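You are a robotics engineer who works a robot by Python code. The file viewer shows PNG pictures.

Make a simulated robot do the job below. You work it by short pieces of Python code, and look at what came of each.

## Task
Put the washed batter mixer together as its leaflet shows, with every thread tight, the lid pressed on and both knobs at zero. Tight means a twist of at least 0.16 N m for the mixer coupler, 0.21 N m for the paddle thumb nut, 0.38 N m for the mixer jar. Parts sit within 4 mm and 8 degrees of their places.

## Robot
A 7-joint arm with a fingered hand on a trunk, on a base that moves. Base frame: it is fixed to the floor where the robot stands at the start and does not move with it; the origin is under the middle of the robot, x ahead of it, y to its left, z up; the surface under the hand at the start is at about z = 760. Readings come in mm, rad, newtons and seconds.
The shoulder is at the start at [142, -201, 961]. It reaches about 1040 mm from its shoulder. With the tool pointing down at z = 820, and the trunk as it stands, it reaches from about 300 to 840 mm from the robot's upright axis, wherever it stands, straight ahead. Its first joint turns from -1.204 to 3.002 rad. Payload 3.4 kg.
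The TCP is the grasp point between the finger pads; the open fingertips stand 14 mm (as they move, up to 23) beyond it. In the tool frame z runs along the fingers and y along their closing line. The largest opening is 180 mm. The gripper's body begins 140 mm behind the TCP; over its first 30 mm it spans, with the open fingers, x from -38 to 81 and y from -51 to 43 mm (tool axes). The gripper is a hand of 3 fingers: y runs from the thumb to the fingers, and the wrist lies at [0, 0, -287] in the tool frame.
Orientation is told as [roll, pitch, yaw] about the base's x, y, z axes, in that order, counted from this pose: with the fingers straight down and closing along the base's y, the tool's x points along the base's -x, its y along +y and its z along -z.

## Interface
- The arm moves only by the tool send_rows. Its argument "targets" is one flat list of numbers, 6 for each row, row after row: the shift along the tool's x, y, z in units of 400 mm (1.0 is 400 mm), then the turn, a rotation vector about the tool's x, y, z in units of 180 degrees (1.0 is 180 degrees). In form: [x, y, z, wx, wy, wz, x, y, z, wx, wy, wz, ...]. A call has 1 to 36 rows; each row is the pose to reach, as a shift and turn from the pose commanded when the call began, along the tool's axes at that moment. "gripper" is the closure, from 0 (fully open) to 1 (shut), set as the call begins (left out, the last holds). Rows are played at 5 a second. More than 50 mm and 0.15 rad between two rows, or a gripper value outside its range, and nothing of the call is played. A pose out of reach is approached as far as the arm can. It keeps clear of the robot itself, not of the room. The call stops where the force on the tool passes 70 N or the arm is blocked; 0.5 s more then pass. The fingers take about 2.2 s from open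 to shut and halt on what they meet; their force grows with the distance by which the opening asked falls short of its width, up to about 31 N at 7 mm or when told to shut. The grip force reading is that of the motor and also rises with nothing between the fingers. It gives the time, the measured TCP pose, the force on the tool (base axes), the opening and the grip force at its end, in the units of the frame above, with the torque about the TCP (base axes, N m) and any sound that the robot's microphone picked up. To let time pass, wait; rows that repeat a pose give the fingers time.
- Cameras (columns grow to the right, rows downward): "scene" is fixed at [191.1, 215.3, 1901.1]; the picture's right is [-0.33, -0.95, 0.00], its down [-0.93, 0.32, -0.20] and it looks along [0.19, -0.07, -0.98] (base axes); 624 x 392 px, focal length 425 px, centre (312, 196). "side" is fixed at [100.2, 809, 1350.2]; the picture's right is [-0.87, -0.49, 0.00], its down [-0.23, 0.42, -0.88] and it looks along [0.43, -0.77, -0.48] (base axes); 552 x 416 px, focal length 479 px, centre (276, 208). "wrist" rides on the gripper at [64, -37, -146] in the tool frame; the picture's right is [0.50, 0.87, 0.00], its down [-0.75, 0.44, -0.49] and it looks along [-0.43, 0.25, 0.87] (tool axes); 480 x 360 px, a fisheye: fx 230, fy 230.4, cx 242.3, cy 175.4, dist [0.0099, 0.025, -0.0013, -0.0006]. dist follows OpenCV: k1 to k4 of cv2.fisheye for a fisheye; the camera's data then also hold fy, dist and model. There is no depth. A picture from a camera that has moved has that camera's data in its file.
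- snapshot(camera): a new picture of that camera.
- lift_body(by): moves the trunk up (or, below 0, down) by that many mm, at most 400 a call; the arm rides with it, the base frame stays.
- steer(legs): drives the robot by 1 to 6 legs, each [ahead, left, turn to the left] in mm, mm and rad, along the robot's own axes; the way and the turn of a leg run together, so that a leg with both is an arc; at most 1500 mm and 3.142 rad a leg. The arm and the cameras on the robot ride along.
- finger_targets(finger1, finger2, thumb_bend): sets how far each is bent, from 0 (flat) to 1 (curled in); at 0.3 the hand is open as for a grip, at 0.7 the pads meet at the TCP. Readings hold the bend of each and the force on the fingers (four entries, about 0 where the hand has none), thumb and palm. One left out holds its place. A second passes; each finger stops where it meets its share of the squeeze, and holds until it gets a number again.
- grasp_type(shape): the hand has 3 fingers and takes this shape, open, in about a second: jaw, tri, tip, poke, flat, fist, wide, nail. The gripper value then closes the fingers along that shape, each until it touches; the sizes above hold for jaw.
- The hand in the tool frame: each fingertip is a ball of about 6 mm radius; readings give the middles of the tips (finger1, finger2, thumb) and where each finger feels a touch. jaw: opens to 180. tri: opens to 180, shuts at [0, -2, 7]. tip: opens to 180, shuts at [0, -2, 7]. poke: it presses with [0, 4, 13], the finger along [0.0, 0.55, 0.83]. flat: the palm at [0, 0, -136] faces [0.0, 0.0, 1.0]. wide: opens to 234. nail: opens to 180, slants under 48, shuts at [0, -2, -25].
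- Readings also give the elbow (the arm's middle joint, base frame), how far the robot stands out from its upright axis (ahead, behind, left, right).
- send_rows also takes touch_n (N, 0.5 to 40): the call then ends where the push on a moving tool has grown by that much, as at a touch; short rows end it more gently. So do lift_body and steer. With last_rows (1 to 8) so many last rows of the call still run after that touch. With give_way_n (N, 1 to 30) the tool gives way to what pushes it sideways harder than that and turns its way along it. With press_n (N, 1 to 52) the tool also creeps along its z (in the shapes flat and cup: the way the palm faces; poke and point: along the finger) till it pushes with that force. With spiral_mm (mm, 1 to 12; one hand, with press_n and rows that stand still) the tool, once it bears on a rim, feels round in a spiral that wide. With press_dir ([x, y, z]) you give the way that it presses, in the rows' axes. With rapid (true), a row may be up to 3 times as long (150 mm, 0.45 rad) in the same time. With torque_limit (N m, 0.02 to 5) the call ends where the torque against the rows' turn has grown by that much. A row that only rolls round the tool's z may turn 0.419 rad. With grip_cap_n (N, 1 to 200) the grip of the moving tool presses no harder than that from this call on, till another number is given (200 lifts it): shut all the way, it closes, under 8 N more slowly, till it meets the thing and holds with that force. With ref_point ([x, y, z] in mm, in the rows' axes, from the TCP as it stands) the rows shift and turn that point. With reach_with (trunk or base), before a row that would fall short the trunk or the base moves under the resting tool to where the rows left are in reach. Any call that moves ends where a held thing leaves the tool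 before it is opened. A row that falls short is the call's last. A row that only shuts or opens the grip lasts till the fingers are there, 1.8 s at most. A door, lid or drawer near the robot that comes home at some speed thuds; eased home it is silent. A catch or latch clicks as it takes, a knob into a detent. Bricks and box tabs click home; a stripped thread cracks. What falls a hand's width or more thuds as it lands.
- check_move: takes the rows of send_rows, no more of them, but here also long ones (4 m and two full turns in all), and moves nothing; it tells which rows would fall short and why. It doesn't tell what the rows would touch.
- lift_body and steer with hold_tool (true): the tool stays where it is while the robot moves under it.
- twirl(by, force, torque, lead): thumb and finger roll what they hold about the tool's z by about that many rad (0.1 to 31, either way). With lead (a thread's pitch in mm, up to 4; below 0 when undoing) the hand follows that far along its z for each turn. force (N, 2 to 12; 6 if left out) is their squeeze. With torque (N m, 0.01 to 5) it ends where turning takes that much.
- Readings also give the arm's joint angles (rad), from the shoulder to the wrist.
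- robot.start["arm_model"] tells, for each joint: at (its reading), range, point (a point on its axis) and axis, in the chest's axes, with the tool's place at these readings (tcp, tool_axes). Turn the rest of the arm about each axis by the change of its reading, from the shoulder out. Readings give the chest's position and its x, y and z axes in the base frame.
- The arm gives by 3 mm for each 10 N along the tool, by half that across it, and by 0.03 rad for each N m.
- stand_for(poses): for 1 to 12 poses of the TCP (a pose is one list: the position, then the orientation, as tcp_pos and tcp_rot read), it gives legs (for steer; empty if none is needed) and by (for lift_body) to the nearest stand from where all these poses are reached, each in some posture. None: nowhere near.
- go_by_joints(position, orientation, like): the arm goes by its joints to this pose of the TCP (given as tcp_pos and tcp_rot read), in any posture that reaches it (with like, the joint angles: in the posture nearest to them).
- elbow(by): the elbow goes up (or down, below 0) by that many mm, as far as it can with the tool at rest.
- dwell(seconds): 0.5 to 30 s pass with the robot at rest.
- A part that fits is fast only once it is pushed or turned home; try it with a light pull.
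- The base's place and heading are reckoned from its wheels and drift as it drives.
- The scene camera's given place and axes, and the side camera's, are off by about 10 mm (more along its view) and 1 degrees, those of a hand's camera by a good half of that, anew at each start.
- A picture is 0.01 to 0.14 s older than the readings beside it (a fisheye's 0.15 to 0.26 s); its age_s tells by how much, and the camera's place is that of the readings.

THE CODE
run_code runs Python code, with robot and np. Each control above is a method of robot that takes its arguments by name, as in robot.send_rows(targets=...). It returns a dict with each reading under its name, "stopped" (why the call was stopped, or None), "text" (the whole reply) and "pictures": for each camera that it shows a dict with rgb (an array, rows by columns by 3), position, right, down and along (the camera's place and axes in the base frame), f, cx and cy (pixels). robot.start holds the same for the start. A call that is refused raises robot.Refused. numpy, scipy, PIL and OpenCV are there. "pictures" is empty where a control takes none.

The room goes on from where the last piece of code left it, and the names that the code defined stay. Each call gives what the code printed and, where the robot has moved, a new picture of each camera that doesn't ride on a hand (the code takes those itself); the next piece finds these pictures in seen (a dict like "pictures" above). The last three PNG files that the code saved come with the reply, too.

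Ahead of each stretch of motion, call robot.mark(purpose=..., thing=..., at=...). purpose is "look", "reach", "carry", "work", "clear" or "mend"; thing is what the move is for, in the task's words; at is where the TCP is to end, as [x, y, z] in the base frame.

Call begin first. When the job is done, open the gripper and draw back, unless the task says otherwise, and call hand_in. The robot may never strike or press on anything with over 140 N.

Request:
begin()

```text
The code runs in /workdir/runs/start0.
t: 0.0
tcp_pos: [491.3, -118.0, 1047.2]
tcp_rot: [0.003, -0.001, -0.001]
force: [0.8, 0.7, 0.3]
wrist_torque: [-0.01, 0.0, -0.01]
finger_gap: 179.8
finger_force: 0.1
shape: jaw
bend: [0.3, 0.3, 0.3]
finger forces: [0.0, 0.1, 0.0, 0.0, 0.0, 0.0]
fingertips: [[82.5, 47.9, 6.8], [-82.8, 48.6, 6.8], [-0.4, -96.6, 6.6]]
joint angles: [2.693, 0.667, -1.494, 1.63, -0.949, 2.009, 2.698]
elbow: [386.9, -411.4, 1173.8]
trunk travel left (down, up): [-75.0, 467.0]
robot x, y, heading: [1.5, -1.8, 0.0]
stands out: [605.0, 256.0, 239.0, 493.0]
chest position: [128.9, -3.8, 967.1]
chest axes: [[0.9089, 0.0016, -0.417], [0.0, 1.0, 0.0038], [0.417, -0.0035, 0.9089]]
at 0 s; pictures: scene, side
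```

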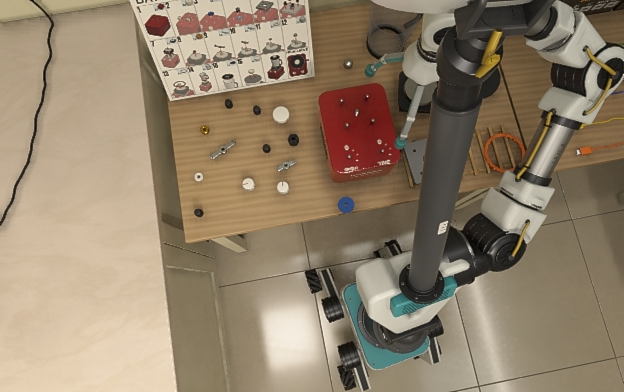

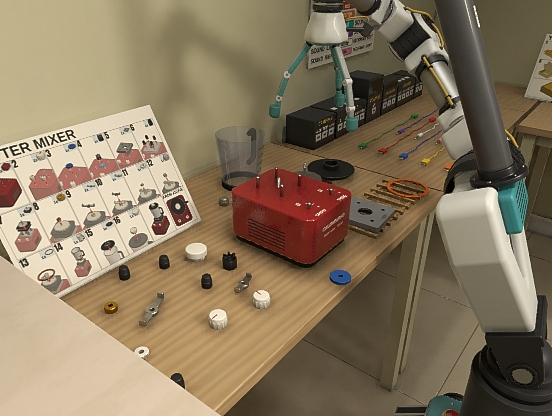

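```python
from PIL import Image
import cv2, os, json
print(robot.start.keys())
print(robot.start['text'])
print(robot.start['arm_model'])
for k,v in robot.start['pictures'].items():
    print(k,{a:(b if a!='rgb' else b.shape) for a,b in v.items()})
def save(img,name,scale=1,box=None):
    if box is not None:
        img=img[box[1]:box[3],box[0]:box[2]]
    im=Image.fromarray(img)
    if scale!=1: im=im.resize((int(im.width*scale),int(im.height*scale)),Image.LANCZOS)
    im.save(name)
P0=robot.start['pictures']
save(P0['scene']['rgb'],'a.png',6,(125,0,325,110))
save(P0['side']['rgb'],'b.png',5,(0,95,210,305))
r=robot.snapshot(camera='wrist')
print(r['text']); print({a:(b if a!='rgb' else b.shape) for a,b in r['pictures']['wrist'].items()})
save(r['pictures']['wrist']['rgb'],'c.png',2.5)
```

```text
dict_keys(['stopped', 'text', 't', 'tcp_pos', 'tcp_rot', 'force', 'wrist_torque', 'finger_gap', 'finger_force', 'shape', 'bend', 'finger forces', 'fingertips', 'joint angles', 'elbow', 'trunk travel left (down, up)', 'robot x, y, heading', 'stands out', 'chest position', 'chest axes', 'pictures', 'arm_model'])
t: 0.0
tcp_pos: [491.3, -118.0, 1047.2]
tcp_rot: [0.003, -0.001, -0.001]
force: [0.8, 0.7, 0.3]
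wrist_torque: [-0.01, 0.0, -0.01]
finger_gap: 179.8
finger_force: 0.1
shape: jaw
bend: [0.3, 0.3, 0.3]
finger forces: [0.0, 0.1, 0.0, 0.0, 0.0, 0.0]
fingertips: [[82.5, 47.9, 6.8], [-82.8, 48.6, 6.8], [-0.4, -96.6, 6.6]]
joint angles: [2.693, 0.667, -1.494, 1.63, -0.949, 2.009, 2.698]
elbow: [386.9, -411.4, 1173.8]
trunk travel left (down, up): [-75.0, 467.0]
robot x, y, heading: [1.5, -1.8, 0.0]
stands out: [605.0, 256.0, 239.0, 493.0]
chest position: [128.9, -3.8, 967.1]
chest axes: [[0.9089, 0.0016, -0.417], [0.0, 1.0, 0.0038], [0.417, -0.0035, 0.9089]]
{'at': [2.69357, 0.66654, -1.49383, 1.62996, -0.94981, 2.00975, 2.6981], 'range': [[-1.15192, 2.96706], [-0.40143, 2.56563], [-2.56563, 2.56563], [0.03491, 2.51327], [-2.86234, 2.86234], [-2.00713, 2.00713], [-3.00197, 3.00197]], 'point': [[14.6, -122.4, -0.5], [14.5, -197.3, -0.3], [53.2, -268.5, 82.0], [149.9, -409.3, 292.7], [181.0, -334.3, 378.5], [169.1, -107.6, 484.5], [192.3, -108.0, 434.6]], 'axis': [[-0.0016, -1.0, 0.0035], [0.9036, -0.0029, -0.4283], [0.3356, -0.6164, 0.7123], [-0.9214, -0.0576, 0.3843], [0.1756, 0.8204, 0.5441], [-0.818, 0.4291, -0.383], [0.4212, -0.0066, -0.907]], 'slides': [False, False, False, False, False, False, False], 'tcp': [290.1, -109.5, 224.0], 'tool_axes': [[-0.907, 0.0, -0.4212], [0.0028, 1.0, -0.006], [0.4212, -0.0066, -0.907]]}
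scene {'position': array([ 191.1,  215.3, 1901.1]), 'right': array([-0.326 , -0.9454,  0.    ]), 'down': array([-0.9253,  0.3191, -0.2047]), 'along': array([ 0.1935, -0.0667, -0.9788]), 'f': 425.1, 'cx': 312.0, 'cy': 196.0, 'age_s': 0.07, 'rgb': (392, 624, 3)}
wrist {'position': array([ 427.9, -153.7, 1192.5]), 'right': array([-4.999e-01,  8.660e-01,  6.000e-04]), 'down': array([0.7539, 0.4349, 0.4926]), 'along': array([ 0.4264,  0.2467, -0.8702]), 'f': 230.0, 'cx': 242.3, 'cy': 175.4, 'fy': 230.4, 'dist': array([ 0.0099,  0.025 , -0.0013, -0.0006]), 'model': 'fisheye', 'age_s': 0.236, 'rgb': (360, 480, 3)}
side {'position': array([ 100.2,  809. , 1350.2]), 'right': array([-0.8742, -0.4856,  0.    ]), 'down': array([-0.233 ,  0.4195, -0.8773]), 'along': array([ 0.4261, -0.7669, -0.4799]), 'f': 478.7, 'cx': 276.0, 'cy': 208.0, 'age_s': 0.099, 'rgb': (416, 552, 3)}
taken
{'position': array([ 427.9, -153.7, 1192.5]), 'right': array([-4.999e-01,  8.660e-01,  6.000e-04]), 'down': array([0.7539, 0.4349, 0.4926]), 'along': array([ 0.4264,  0.2467, -0.8702]), 'f': 230.0, 'cx': 242.3, 'cy': 175.4, 'fy': 230.4, 'dist': array([ 0.0099,  0.025 , -0.0013, -0.0006]), 'model': 'fisheye', 'age_s': 0.236, 'rgb': (360, 480, 3)}
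at 0 s; pictures: a.png, b.png, c.png
```

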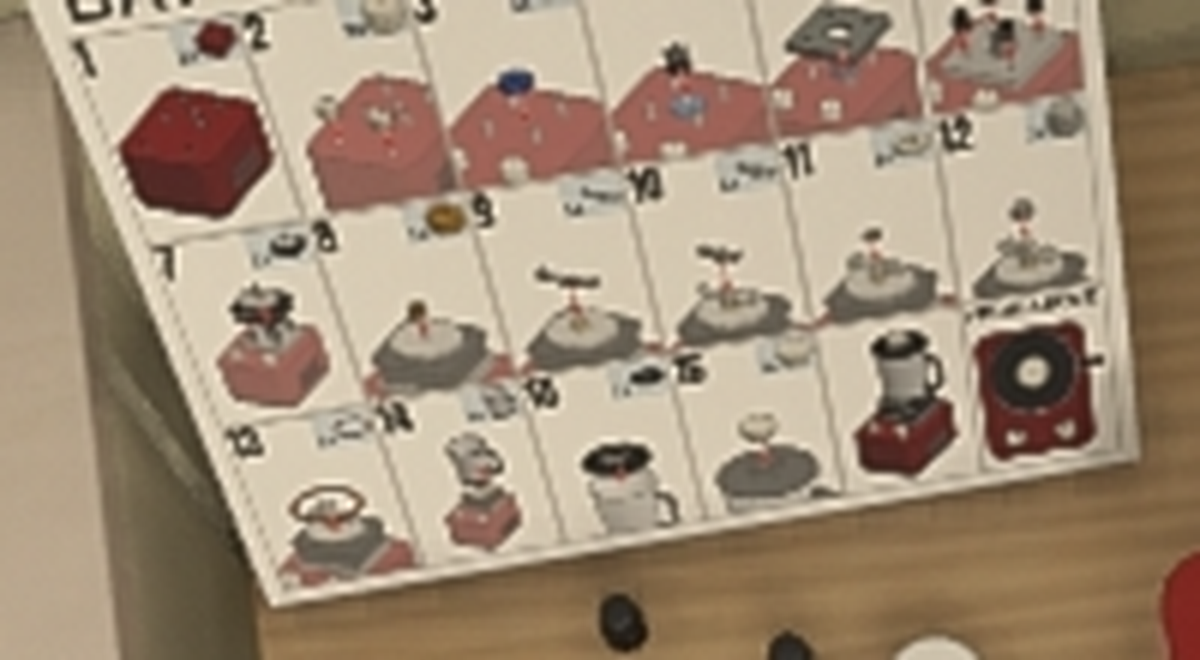

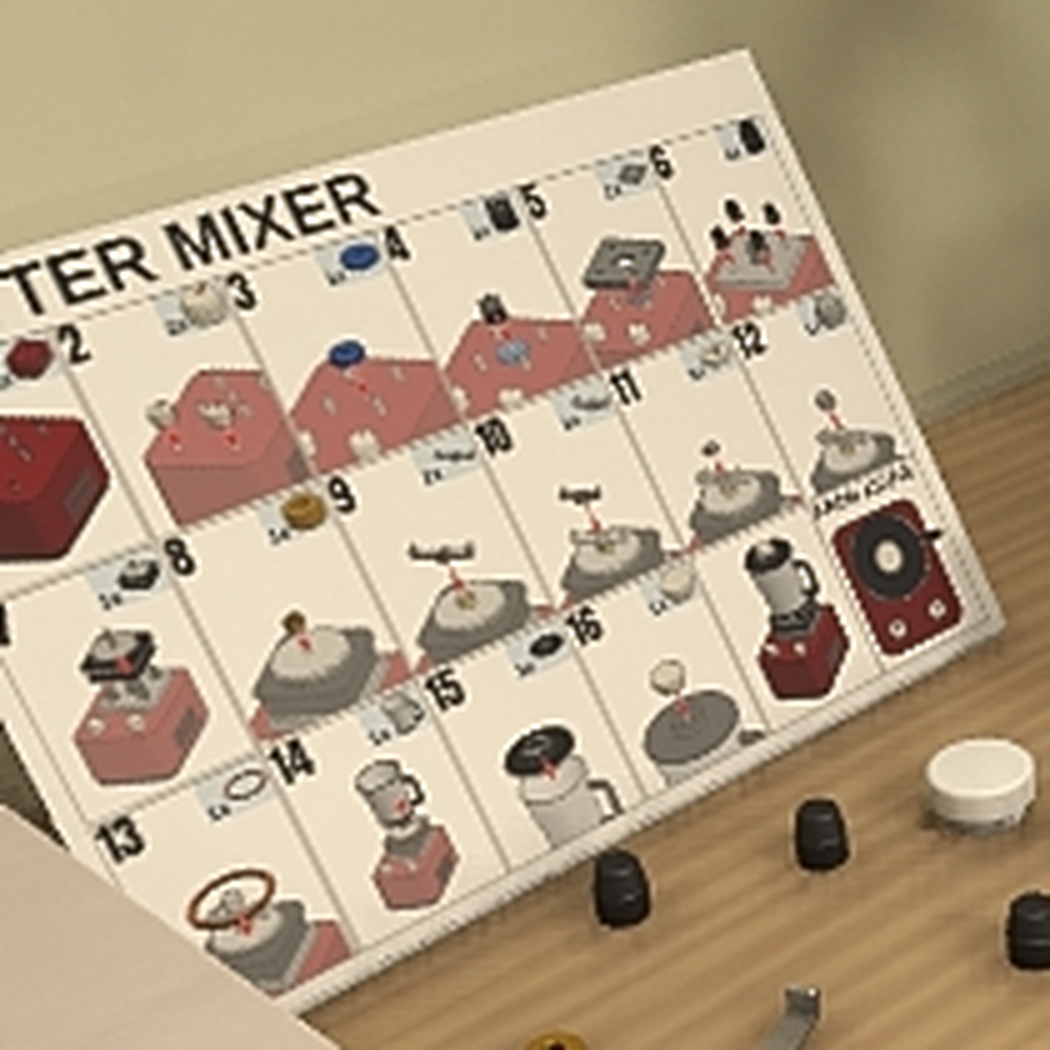

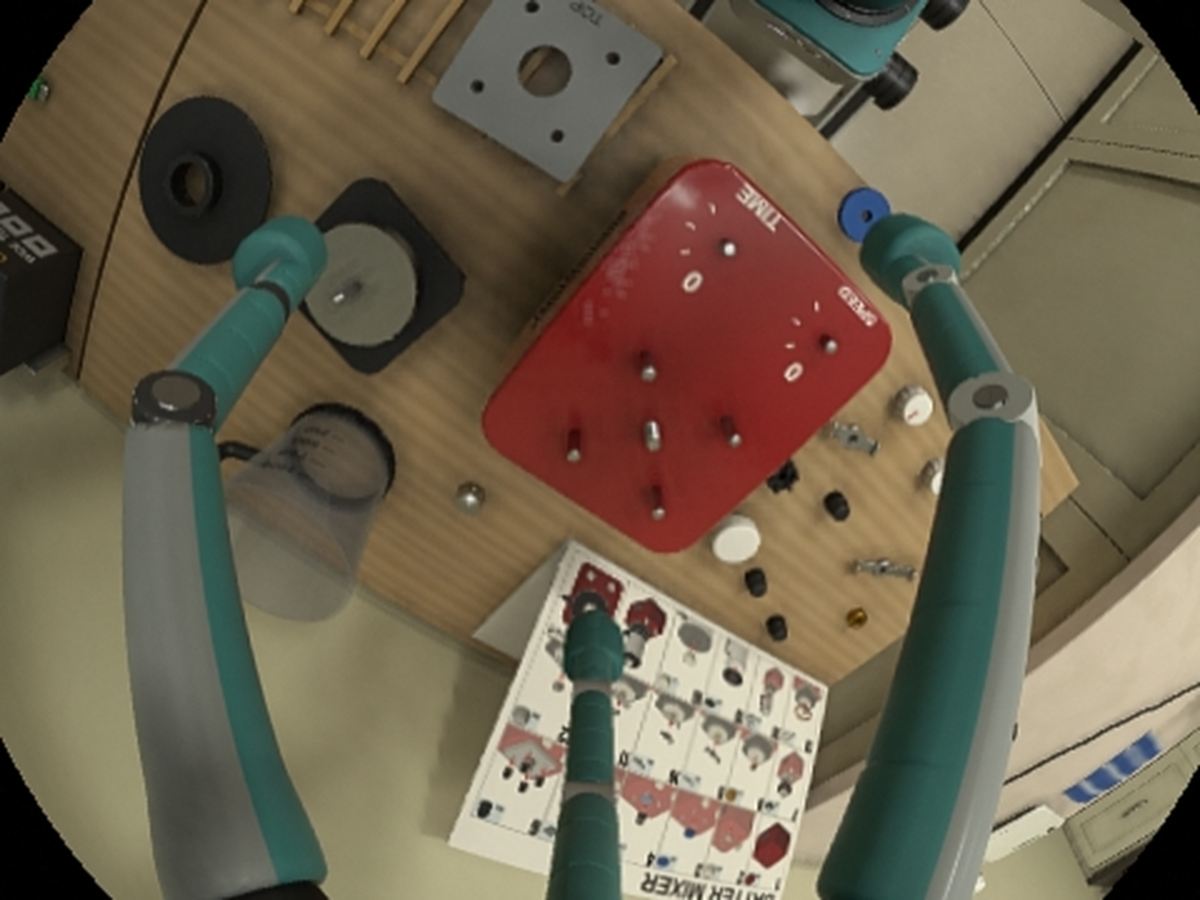

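```python
import time
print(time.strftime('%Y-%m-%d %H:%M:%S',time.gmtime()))
def snap(cam,n=1):
    acc=None
    for i in range(n):
        r=robot.snapshot(camera=cam); p=r['pictures'][cam]
        acc=p['rgb'].astype(float) if acc is None else acc+p['rgb']
    p=dict(p); p['rgb']=np.clip(acc/n+0.5,0,255).astype(np.uint8)
    return p
S0=snap('scene',8); D0=snap('side',8); W0=snap('wrist',8)
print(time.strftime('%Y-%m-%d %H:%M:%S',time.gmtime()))
save(S0['rgb'],'a.png',6,(170,80,410,230))
save(D0['rgb'],'b.png',5,(90,225,370,400))
save(D0['rgb'],'c.png',6,(200,110,440,290))
```

```text
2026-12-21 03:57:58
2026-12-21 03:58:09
at 0 s; pictures: a.png, b.png, c.png
```

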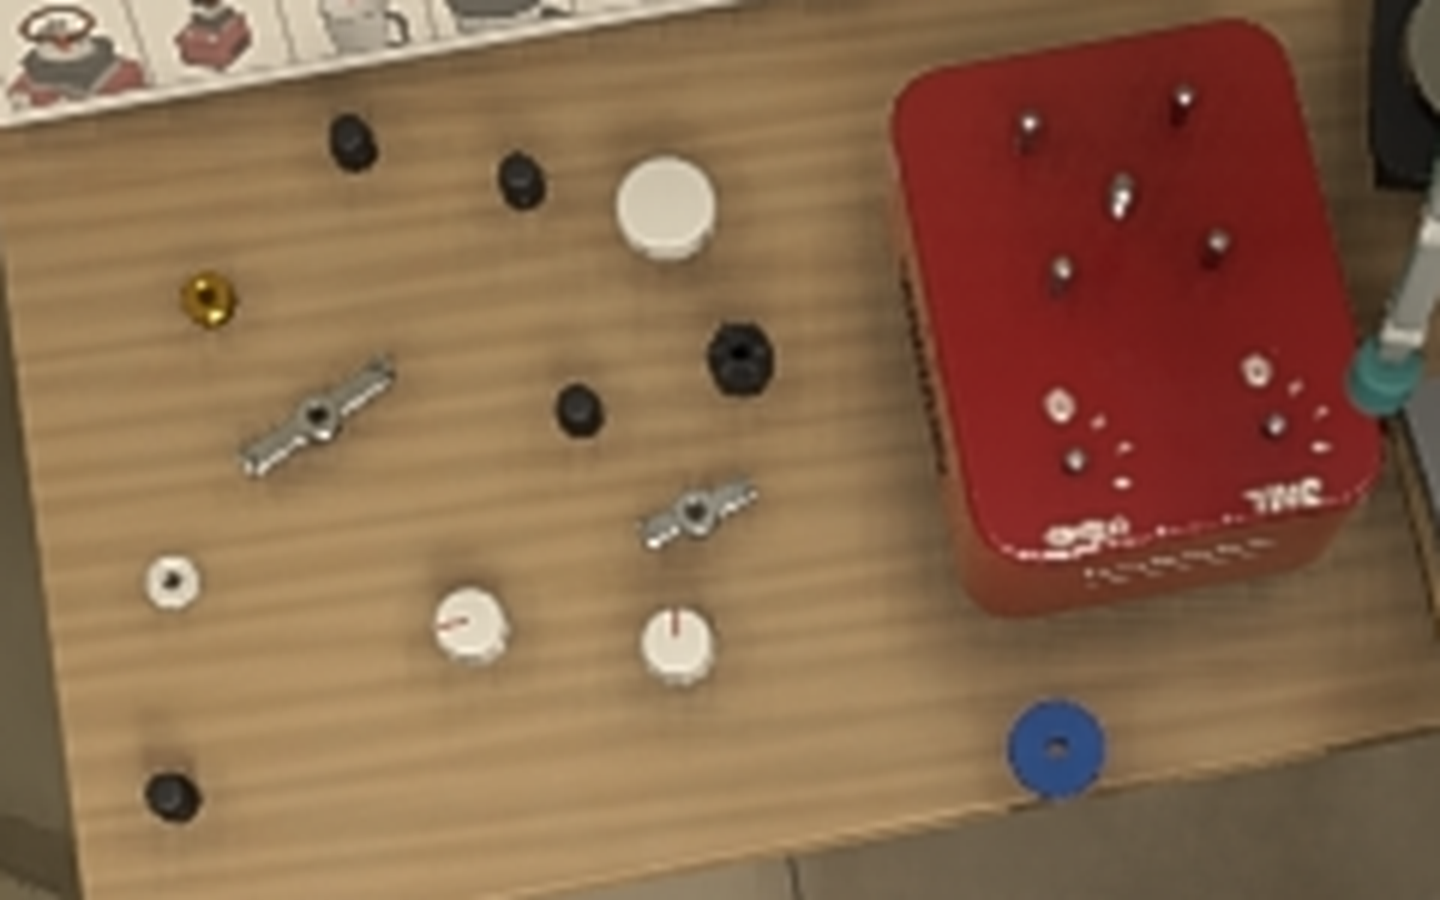

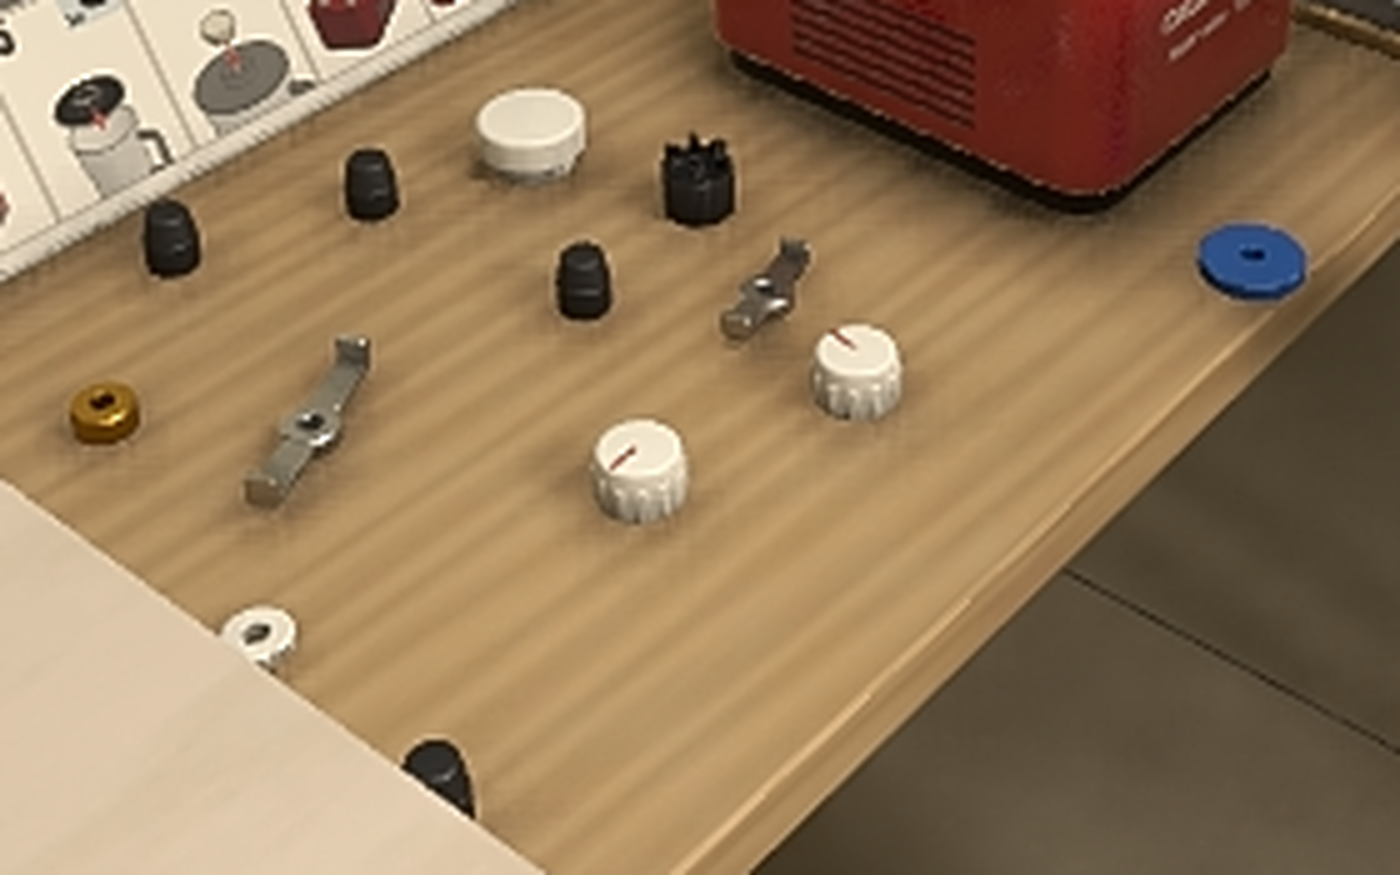

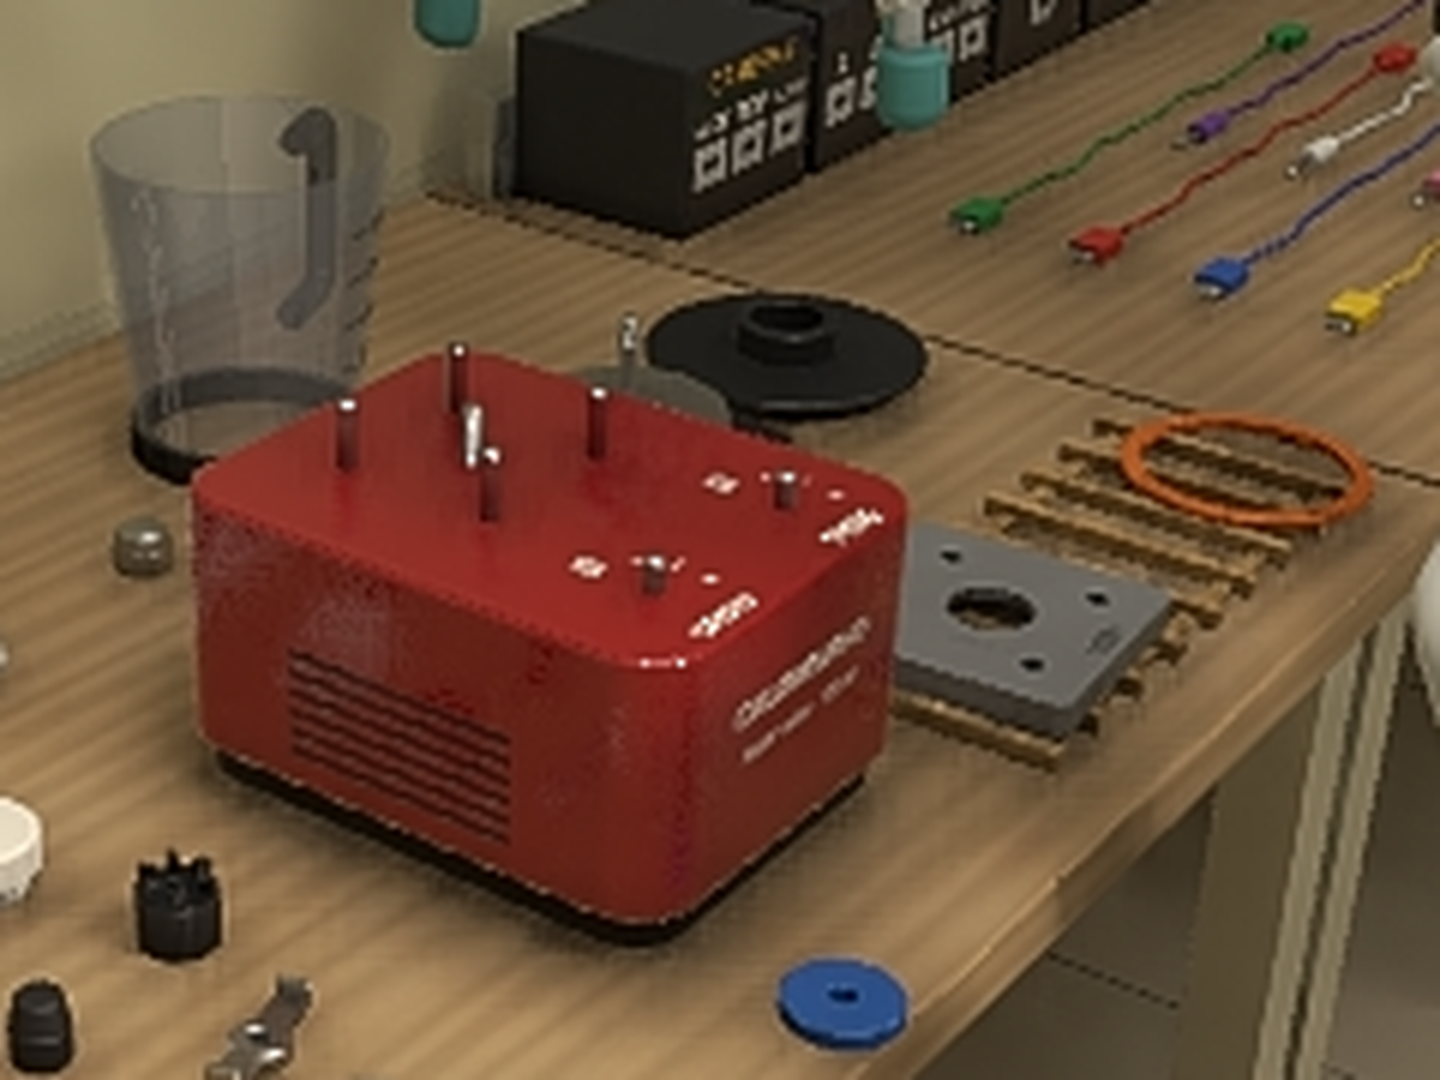

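```python
save(W0['rgb'],'a.png',6,(180,50,400,270))
save(W0['rgb'],'b.png',5,(30,0,290,260))
# rectify the leaflet from the side camera
save(D0['rgb'],'c.png',7,(0,100,210,305))
```

```text
at 0 s; pictures: a.png, b.png, c.png
```

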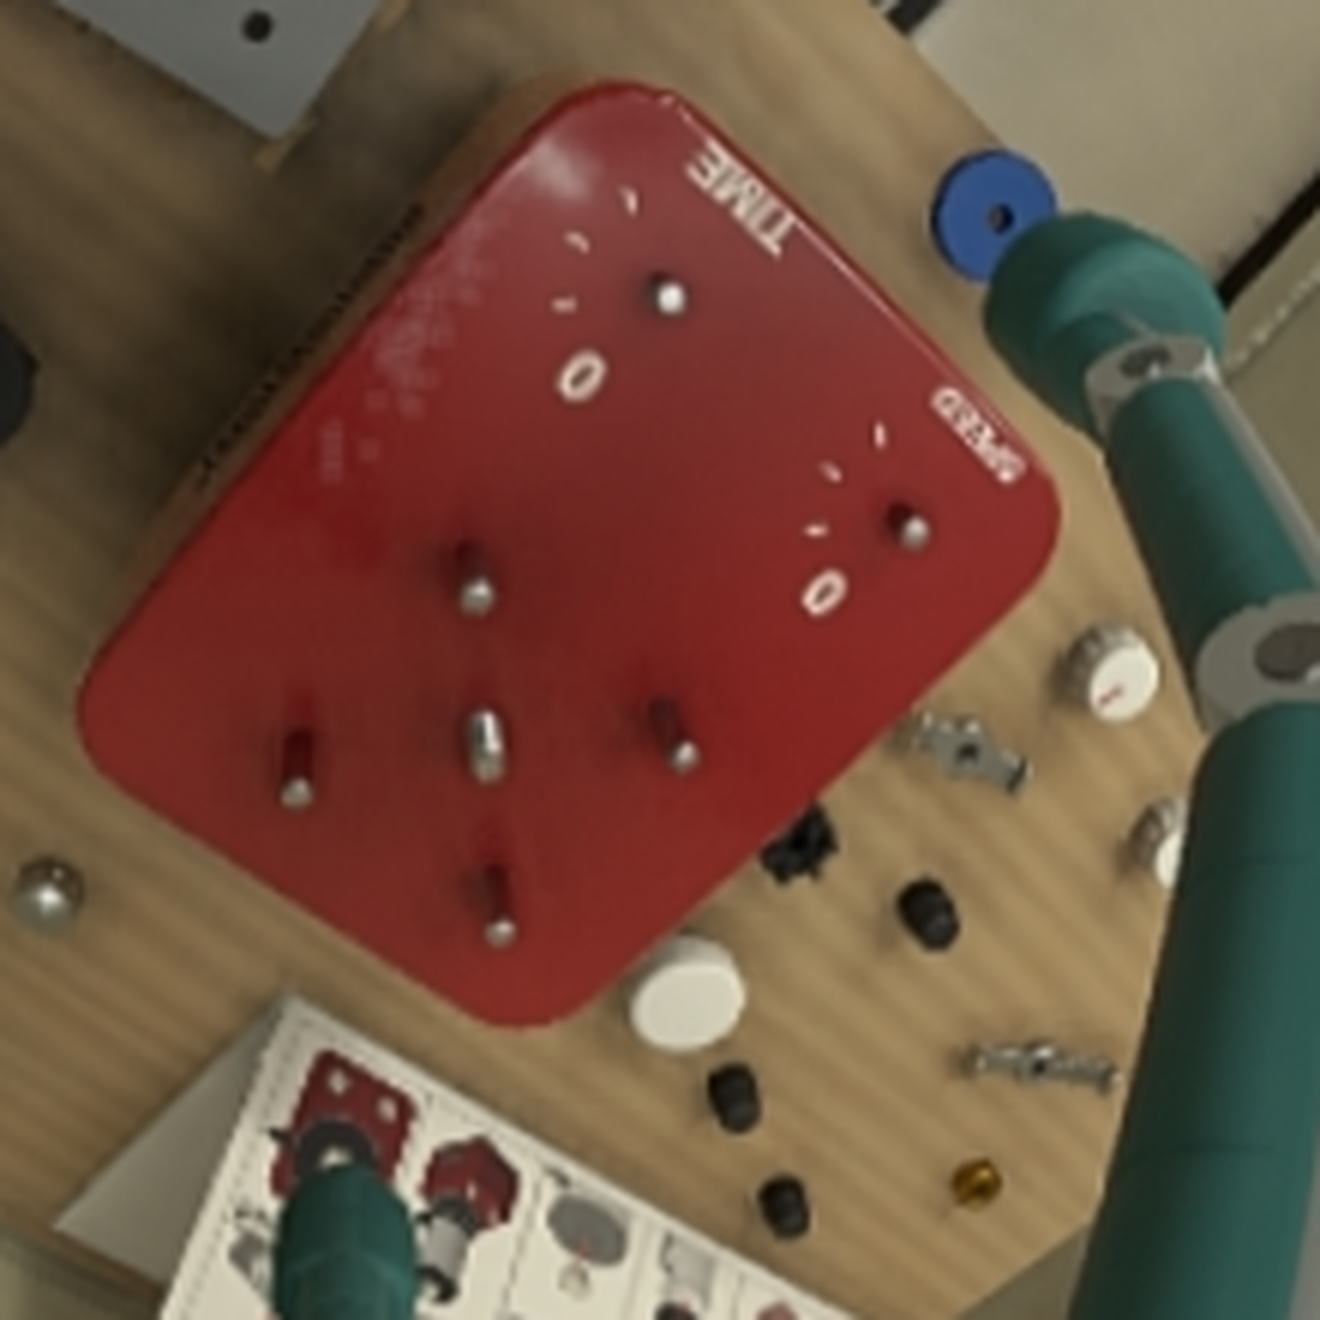

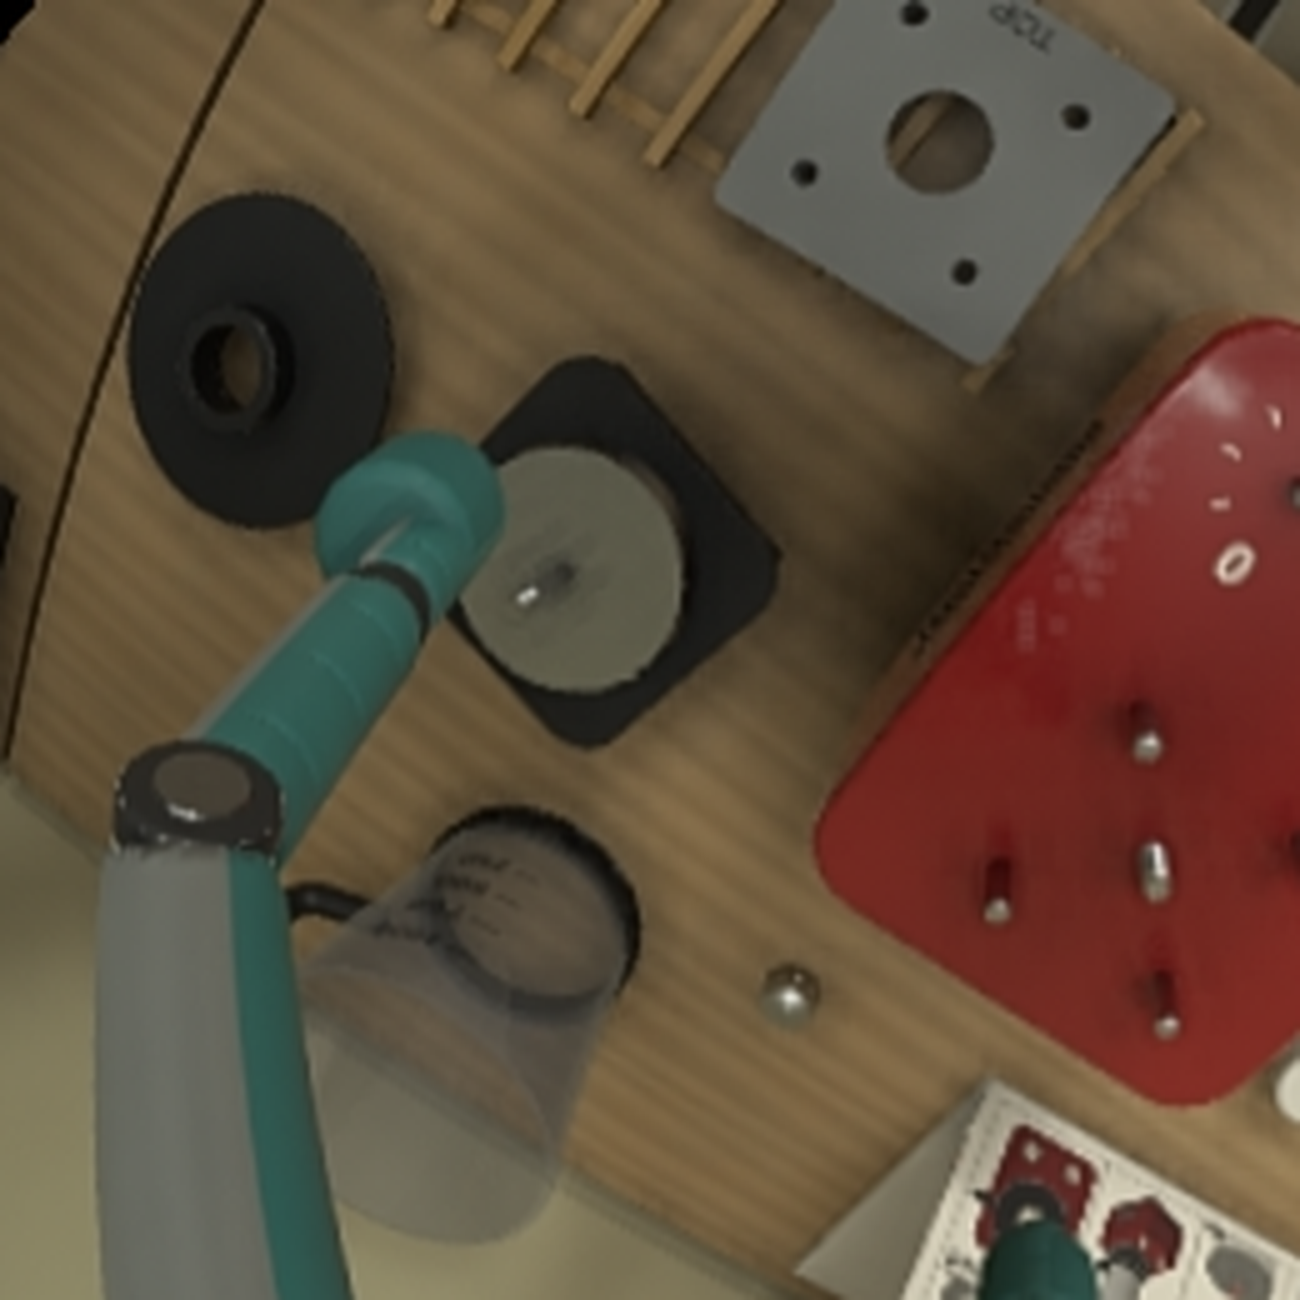

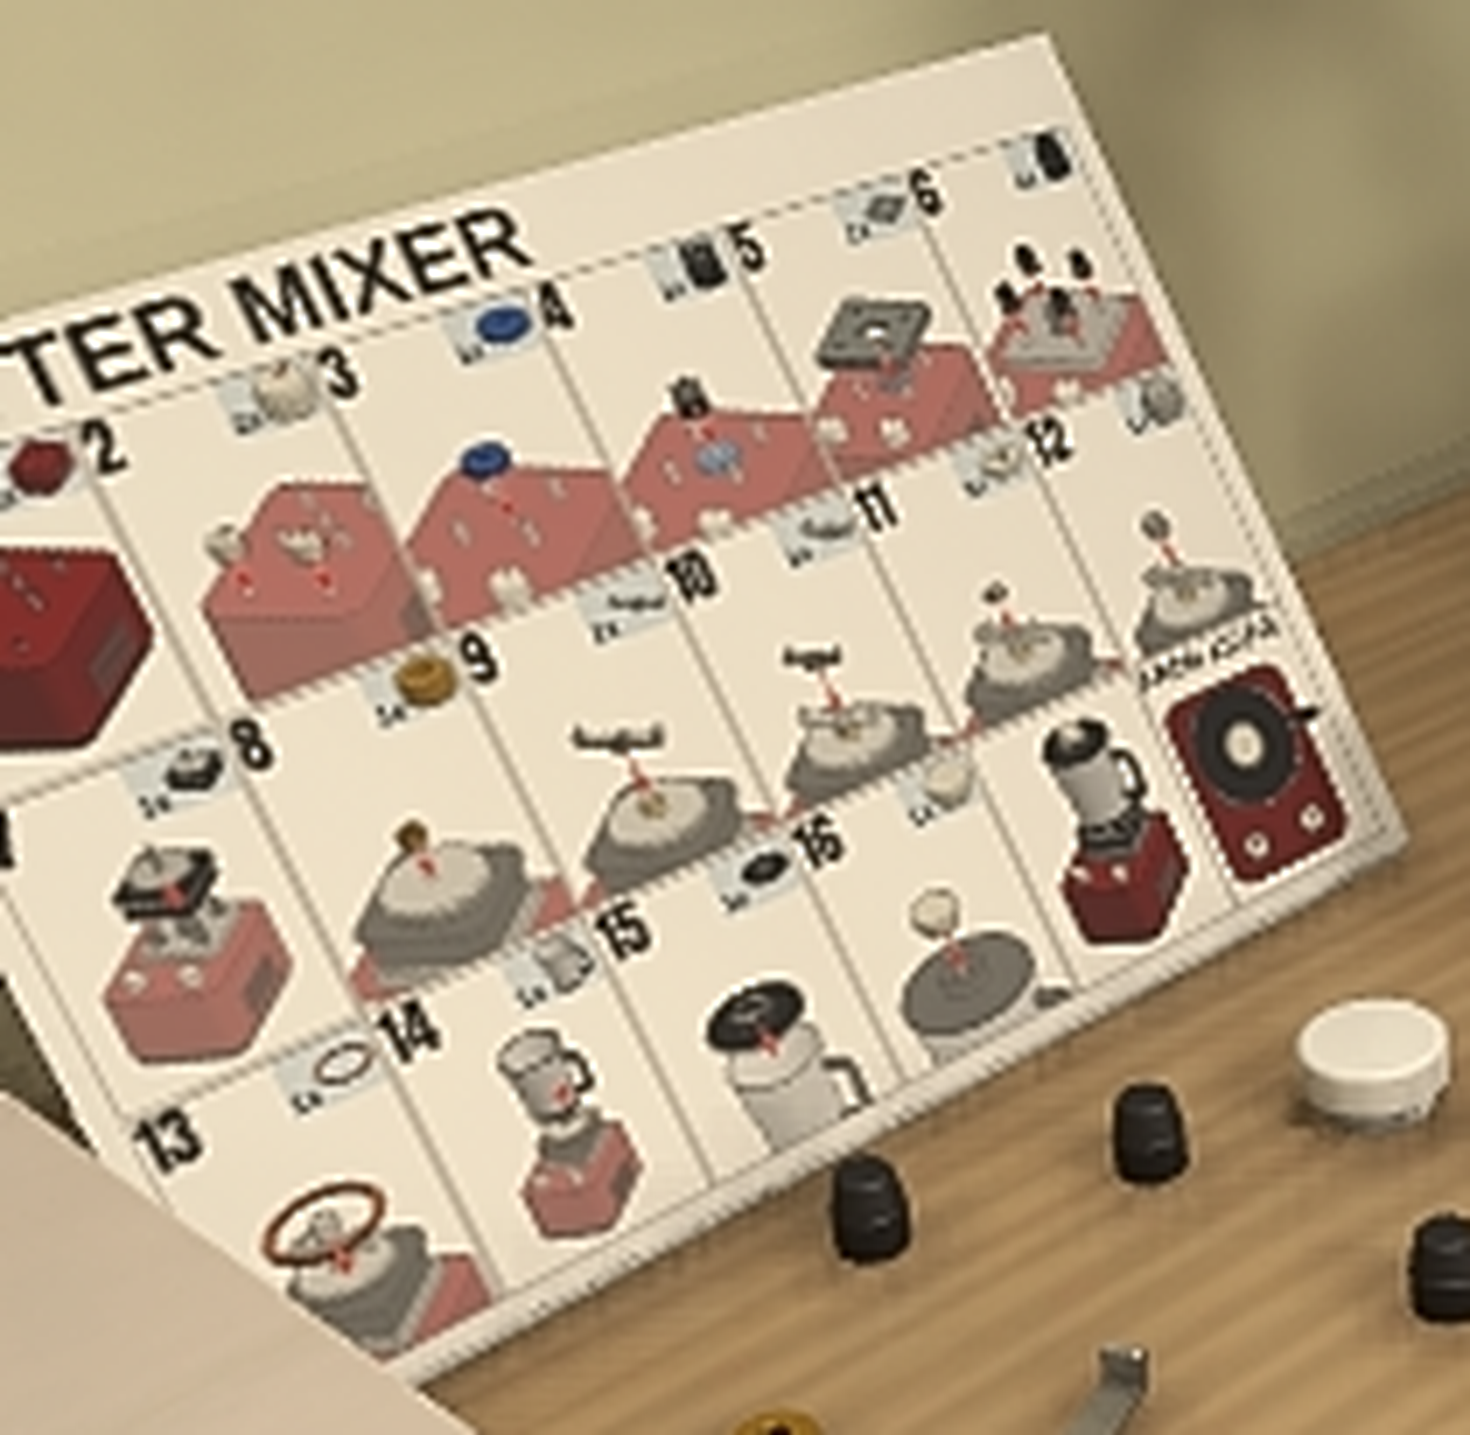

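```python
lib = r'''
import numpy as np, cv2, time
from PIL import Image, ImageDraw
from scipy.spatial.transform import Rotation as Rot, Slerp
from scipy.optimize import least_squares
np.set_printoptions(precision=2,suppress=True,linewidth=160)
R0=np.diag([-1.,1,-1])
def rpy2R(rpy): return Rot.from_euler('xyz',rpy).as_matrix()@R0
def R2rpy(R): return Rot.from_matrix(R@R0).as_euler('xyz')
def Ryaw(deg): return rpy2R([0,0,np.radians(deg)])
def camR(p):
    M=np.array([p['right'],p['down'],p['along']],float).T
    U,_,Vt=np.linalg.svd(M); return U@Vt
CORR={'scene':np.zeros(6),'side':np.zeros(6),'wrist':np.zeros(6)}
def kind(p):
    if 'dist' in p: return 'wrist'
    return 'scene' if p['cx']>300 else 'side'
def campose(p,corr=None):
    c=(CORR if corr is None else corr)[kind(p)]
    R=camR(p); t=np.array(p['position'],float)
    return R@Rot.from_rotvec(c[3:6]).as_matrix(), t+R@c[:3]
def proj(p,X,corr=None):
    R,t=campose(p,corr); X=np.asarray(X,float)
    c=(X-t)@R
    if 'dist' in p:
        r=np.hypot(c[...,0],c[...,1])+1e-12; th=np.arctan2(r,c[...,2]); k=p['dist']
        td=th*(1+k[0]*th**2+k[1]*th**4+k[2]*th**6+k[3]*th**8)
        return np.stack([p['f']*td*c[...,0]/r+p['cx'],p['fy']*td*c[...,1]/r+p['cy']],-1)
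    return np.stack([p['f']*c[...,0]/c[...,2]+p['cx'],p['f']*c[...,1]/c[...,2]+p['cy']],-1)
def ray(p,uv,corr=None):
    R,t=campose(p,corr); uv=np.asarray(uv,float)
    if 'dist' in p:
        x=(uv[...,0]-p['cx'])/p['f']; y=(uv[...,1]-p['cy'])/p['fy']; td=np.hypot(x,y)+1e-12; th=td.copy(); k=p['dist']
        for i in range(20): th=td/(1+k[0]*th**2+k[1]*th**4+k[2]*th**6+k[3]*th**8)
        d=np.stack([np.sin(th)*x/td,np.sin(th)*y/td,np.cos(th)],-1)
    else:
        d=np.stack([(uv[...,0]-p['cx'])/p['f'],(uv[...,1]-p['cy'])/p['f'],np.ones_like(uv[...,0])],-1); d/=np.linalg.norm(d,axis=-1,keepdims=True)
    return t,d@R.T
def onz(p,uv,z):
    t,d=ray(p,uv); return t+d*((z-t[2])/d[...,2])[...,None]
def tri(obs):
    A=np.zeros((3,3)); b=np.zeros(3)
    for p,uv in obs:
        t,d=ray(p,uv); M=np.eye(3)-np.outer(d,d); A+=M; b+=M@t
    X=np.linalg.lstsq(A,b,rcond=None)[0]
    s=least_squares(lambda X:np.concatenate([proj(p,X)-np.asarray(uv) for p,uv in obs]),X)
    return s.x
def cr(o,s,xy): return np.array([o[0]+xy[0]/s,o[1]+xy[1]/s])
def sample(p,X):
    uv=(proj(p,X)-0.5).astype(np.float32)
    return cv2.remap(p['rgb'],uv[...,0],uv[...,1],cv2.INTER_CUBIC,borderMode=cv2.BORDER_CONSTANT)
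def ortho(p,c,half,res=8,grid=10,gamma=1.0):
    # top view on plane z=c[2]; up = +x, left = +y
    n=int(2*half*res); a=(np.arange(n)+0.5)/res-half
    X=np.zeros((n,n,3)); X[...,0]=c[0]-a[:,None]; X[...,1]=c[1]-a[None,:]; X[...,2]=c[2]
    im=sample(p,X)
    if gamma!=1: im=(255*(im/255.)**gamma).astype(np.uint8)
    im=np.ascontiguousarray(im)
    if grid:
        for g in np.arange(-(half//grid)*grid,half+1,grid):
            k=int(round((g+half)*res)); L=14 if g==0 else 7
            cv2.line(im,(k,0),(k,L),(0,255,0),1); cv2.line(im,(0,k),(L,k),(0,255,0),1)
        k=int(half*res); cv2.line(im,(k-6,k),(k+6,k),(0,255,0),1); cv2.line(im,(k,k-6),(k,k+6),(0,255,0),1)
    return im
def circ(c,r,n=72):
    a=np.linspace(0,2*np.pi,n); return np.stack([c[0]+r*np.cos(a),c[1]+r*np.sin(a),c[2]+0*a],-1)
def view(p,center,half,scale,curves=(),pts=(),gamma=1.0,name=None):
    center=np.asarray(center,float)
    if len(center)==3: center=proj(p,center)
    if np.isscalar(half): half=(half,half)
    x0=int(round(center[0]-half[0])); y0=int(round(center[1]-half[1]))
    im=Image.fromarray(p['rgb']).crop((x0,y0,x0+2*half[0],y0+2*half[1])).resize((int(2*half[0]*scale),int(2*half[1]*scale)),Image.BICUBIC)
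    a=np.array(im)
    if gamma!=1: a=(255*(a/255.)**gamma).astype(np.uint8)
    a=np.ascontiguousarray(a)
    for C in curves:
        uv=(proj(p,C)-[x0,y0])*scale-0.5
        for q in uv: cv2.circle(a,(int(round(q[0])),int(round(q[1]))),1,(0,255,0),-1)
    for X in pts:
        q=(proj(p,X)-[x0,y0])*scale-0.5; q=(int(round(q[0])),int(round(q[1])))
        cv2.drawMarker(a,q,(0,255,255),cv2.MARKER_CROSS,10,1)
    if name: Image.fromarray(a).save(name); print(name,'origin',(x0,y0),'scale',scale)
    return a,(x0,y0)
def mosaic(ims,name,cols=None):
    cols=cols or len(ims); h=max(i.shape[0] for i in ims); w=max(i.shape[1] for i in ims); rows=(len(ims)+cols-1)//cols
    M=np.zeros((rows*h,cols*w,3),np.uint8)
    for k,i in enumerate(ims): M[(k//cols)*h:(k//cols)*h+i.shape[0],(k%cols)*w:(k%cols)*w+i.shape[1]]=i
    Image.fromarray(M).save(name)
'''
open('lib.py','w').write(lib); exec(lib)
OBS={}
def add(p,o,s,d):
    for k,v in d.items(): OBS.setdefault(k,[]).append((p,cr(o,s,v)))
add(S0,(170,80),6,dict(knobA=(468,622),knobB=(677,641),blue=(1056,746),sFL=(1029,123),sFR=(1184,97),sNL=(1062,268),sNR=(1218,241),motor=(1123,185),kS=(1075,460),kT=(1276,424),zS=(1059,406),zT=(1256,370),cap=(666,204),brass=(207,296),washer=(172,580),padL=(318,414),padS=(696,511),p1=(350,133),p2=(519,172),p3=(578,405),p4=(170,795)))
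add(D0,(90,225),5,dict(knobA=(640,450),knobB=(857,350),blue=(1252,256),cap=(531,117),brass=(103,400),washer=(257,633),padL=(311,421),padS=(764,287),p1=(168,209),p2=(370,158),p3=(583,252),p4=(435,755)))
add(D0,(200,110),6,dict(sFL=(347,404),sFR=(457,349),sNL=(490,454),sNR=(598,393),motor=(473,408),kS=(654,561),kT=(786,476),zS=(588,567),zT=(720,484),hFR=(951,554),hNR=(1097,598),hNL=(1032,664),hC=(991,607),nut=(142,535),jshaft=(630,318),lid=(785,315)))
add(W0,(180,50),6,dict(kT=(671,298),kS=(914,531),zT=(582,377),zS=(824,592),sNR=(477,595),sNL=(683,755),sFR=(296,793),sFL=(500,930),motor=(488,765),blue=(997,217),knobB=(1118,683),cap=(688,1003),padS=(967,751),padL=(1041,1062),brass=(980,1185),p3=(937,930),p2=(738,1115),p1=(790,1222),nut=(46,903)))
add(W0,(30,0),5,dict(hNR=(914,13),hNL=(1076,117),hFR=(805,172),hC=(940,141),jshaft=(524,597),lid=(228,370)))
def bundle(OBS,extra=None,verbose=True):
    names=[k for k in OBS if len(OBS[k])>=2]
    X0=np.array([tri(OBS[k]) for k in names])
    def unpack(x): return {'scene':x[0:6],'side':x[6:12],'wrist':x[12:18]}, x[18:].reshape(-1,3)
    def res(x):
        c,X=unpack(x); r=[]
        for k,Xk in zip(names,X):
            for p,uv in OBS[k]: r.append((proj(p,Xk,c)-uv)/0.4)
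        for cam,s in (('scene',1),('side',1),('wrist',0.55)):
            r.append(c[cam][:3]/(np.array([6,6,10])*s)); r.append(c[cam][3:]/(0.012*s))
        if extra: r.append(extra(c,dict(zip(names,X))))
        return np.concatenate(r)
    x0=np.concatenate([CORR['scene'],CORR['side'],CORR['wrist'],X0.ravel()])
    s=least_squares(res,x0,loss='soft_l1',x_scale='jac')
    c,X=unpack(s.x)
    if verbose:
        for k in c: print(k,c[k][:3],np.degrees(c[k][3:]))
        for k,Xk in zip(names,X): print(k,Xk,np.array([np.linalg.norm(proj(p,Xk,c)-uv) for p,uv in OBS[k]]))
    return c,dict(zip(names,X))
def extra(c,X):
    r=[]
    for grp in (['sFL','sFR','sNL','sNR'],['p1','p2','p3','p4'],['knobA','knobB'],['zS','zT'],['hFR','hNR','hNL','hC']):
        z=np.array([X[g][2] for g in grp]); r+=list((z-z.mean())/1.0)
    r.append((X['p3'][2]-X['blue'][2]-20)/5)
    return np.array(r)
c,PT=bundle(OBS,extra); CORR.update(c)
```

```text
scene [-0.69 -0.22 -0.15] [0.3  0.59 0.39]
side [-0.56  0.03  0.86] [ 0.29  0.43 -0.42]
wrist [-0.01 -0.31 -0.56] [-0.21  0.21 -0.18]
knobA [505.36 278.41 775.75] [0.34 0.21]
knobB [466.64 191.87 775.65] [0.19 0.23 0.33]
blue [365.08  45.03 762.14] [0.28 0.09 0.09]
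sFL [597.17 -16.04 906.66] [0.21 0.21 0.24]
sFR [587.15 -81.71 906.41] [0.33 0.27 0.34]
sNL [531.28  -5.75 906.53] [0.24 0.07 0.12]
sNR [521.33 -71.52 906.55] [0.06 0.07 0.01]
motor [559.21 -44.08 902.63] [0.   0.06 0.04]
kS [456.05  15.15 892.66] [0.04 0.14 0.07]
kT [442.94 -68.52 892.79] [0.16 0.16 0.07]
zS [483.11  11.12 881.44] [0.07 0.   0.04]
zT [470.37 -72.49 881.26] [0.21 0.13 0.09]
cap [665.78 129.98 780.81] [0.11 0.19 0.15]
brass [698.09 346.74 768.58] [0.24 0.04 0.33]
washer [573.79 401.65 761.23] [0.27 0.16]
padL [626.05 315.39 765.73] [0.43 0.09 0.44]
padS [524.66 164.39 765.07] [0.15 0.27 0.23]
p1 [749.29 258.7  781.78] [0.24 0.26 0.09]
p2 [704.35 189.26 781.43] [0.26 0.15 0.37]
p3 [587.17 199.05 781.57] [0.55 0.11 0.21]
p4 [475.08 427.21 781.91] [0.73 0.28]
hFR [ 436.13 -249.01  780.13] [0.13 0.04]
hNR [ 369.96 -243.21  779.83] [0.11 0.08]
hNL [ 375.75 -177.36  779.6 ] [0.19 0.12]
hC [ 405.53 -212.97  780.  ] [0.12 0.07]
nut [ 756.48 -107.03  770.31] [0.07 0.06]
jshaft [ 593.22 -258.77  851.95] [1.05 0.32]
lid [ 593.48 -437.87  788.17] [0.2  0.13]
at 0 s; pictures: none, as the robot has not moved
```

```python
st=robot.start
Rt=rpy2R(st['tcp_rot']); T=np.array(st['tcp_pos'])
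tips=np.array(st['fingertips'])@Rt.T+T
a,_=view(D0,(320,70),(70,70),7,pts=list(tips)+[T])
b,_=view(W0,(240,180),(240,180),2.7,pts=list(tips)+[T])
mosaic([a,b],'a.png')
ims=[]
for k,h in (('knobA',30),('knobB',30),('blue',30),('cap',30),('brass',30),('washer',30),('padL',50),('padS',50),('p3',30),('nut',30)):
    for p in (S0,D0):
        ims.append(ortho(p,PT[k],h,res=150/h))
mosaic(ims,'b.png',cols=4)
# counter edge
for z in (860,900,940,980):
    print(z,[onz(S0,uv,z)[:2] for uv in ((132,10),(150,150),(175,390))],[onz(D0,uv,z)[:2] for uv in ((0,258),(110,337),(219,415))])
save(S0['rgb'],'c.png',2.5)
```

```text
860 [array([1057.71,  425.13]), array([650.2 , 483.11]), array([ 77.21, 577.8 ])] [array([870.9 , 423.05]), array([552.83, 470.6 ]), array([342.43, 501.77])]
900 [array([1024.43,  417.09]), array([632.58, 472.85]), array([ 81.6, 563.9])] [array([808.02, 454.54]), array([515.93, 498.21]), array([322.71, 526.83])]
940 [array([991.16, 409.06]), array([614.96, 462.58]), array([ 85.99, 550.  ])] [array([745.15, 486.03]), array([479.03, 525.82]), array([303.  , 551.89])]
980 [array([957.88, 401.02]), array([597.34, 452.32]), array([ 90.38, 536.1 ])] [array([682.27, 517.52]), array([442.13, 553.42]), array([283.29, 576.96])]
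at 0 s; pictures: b.png, c.png
```

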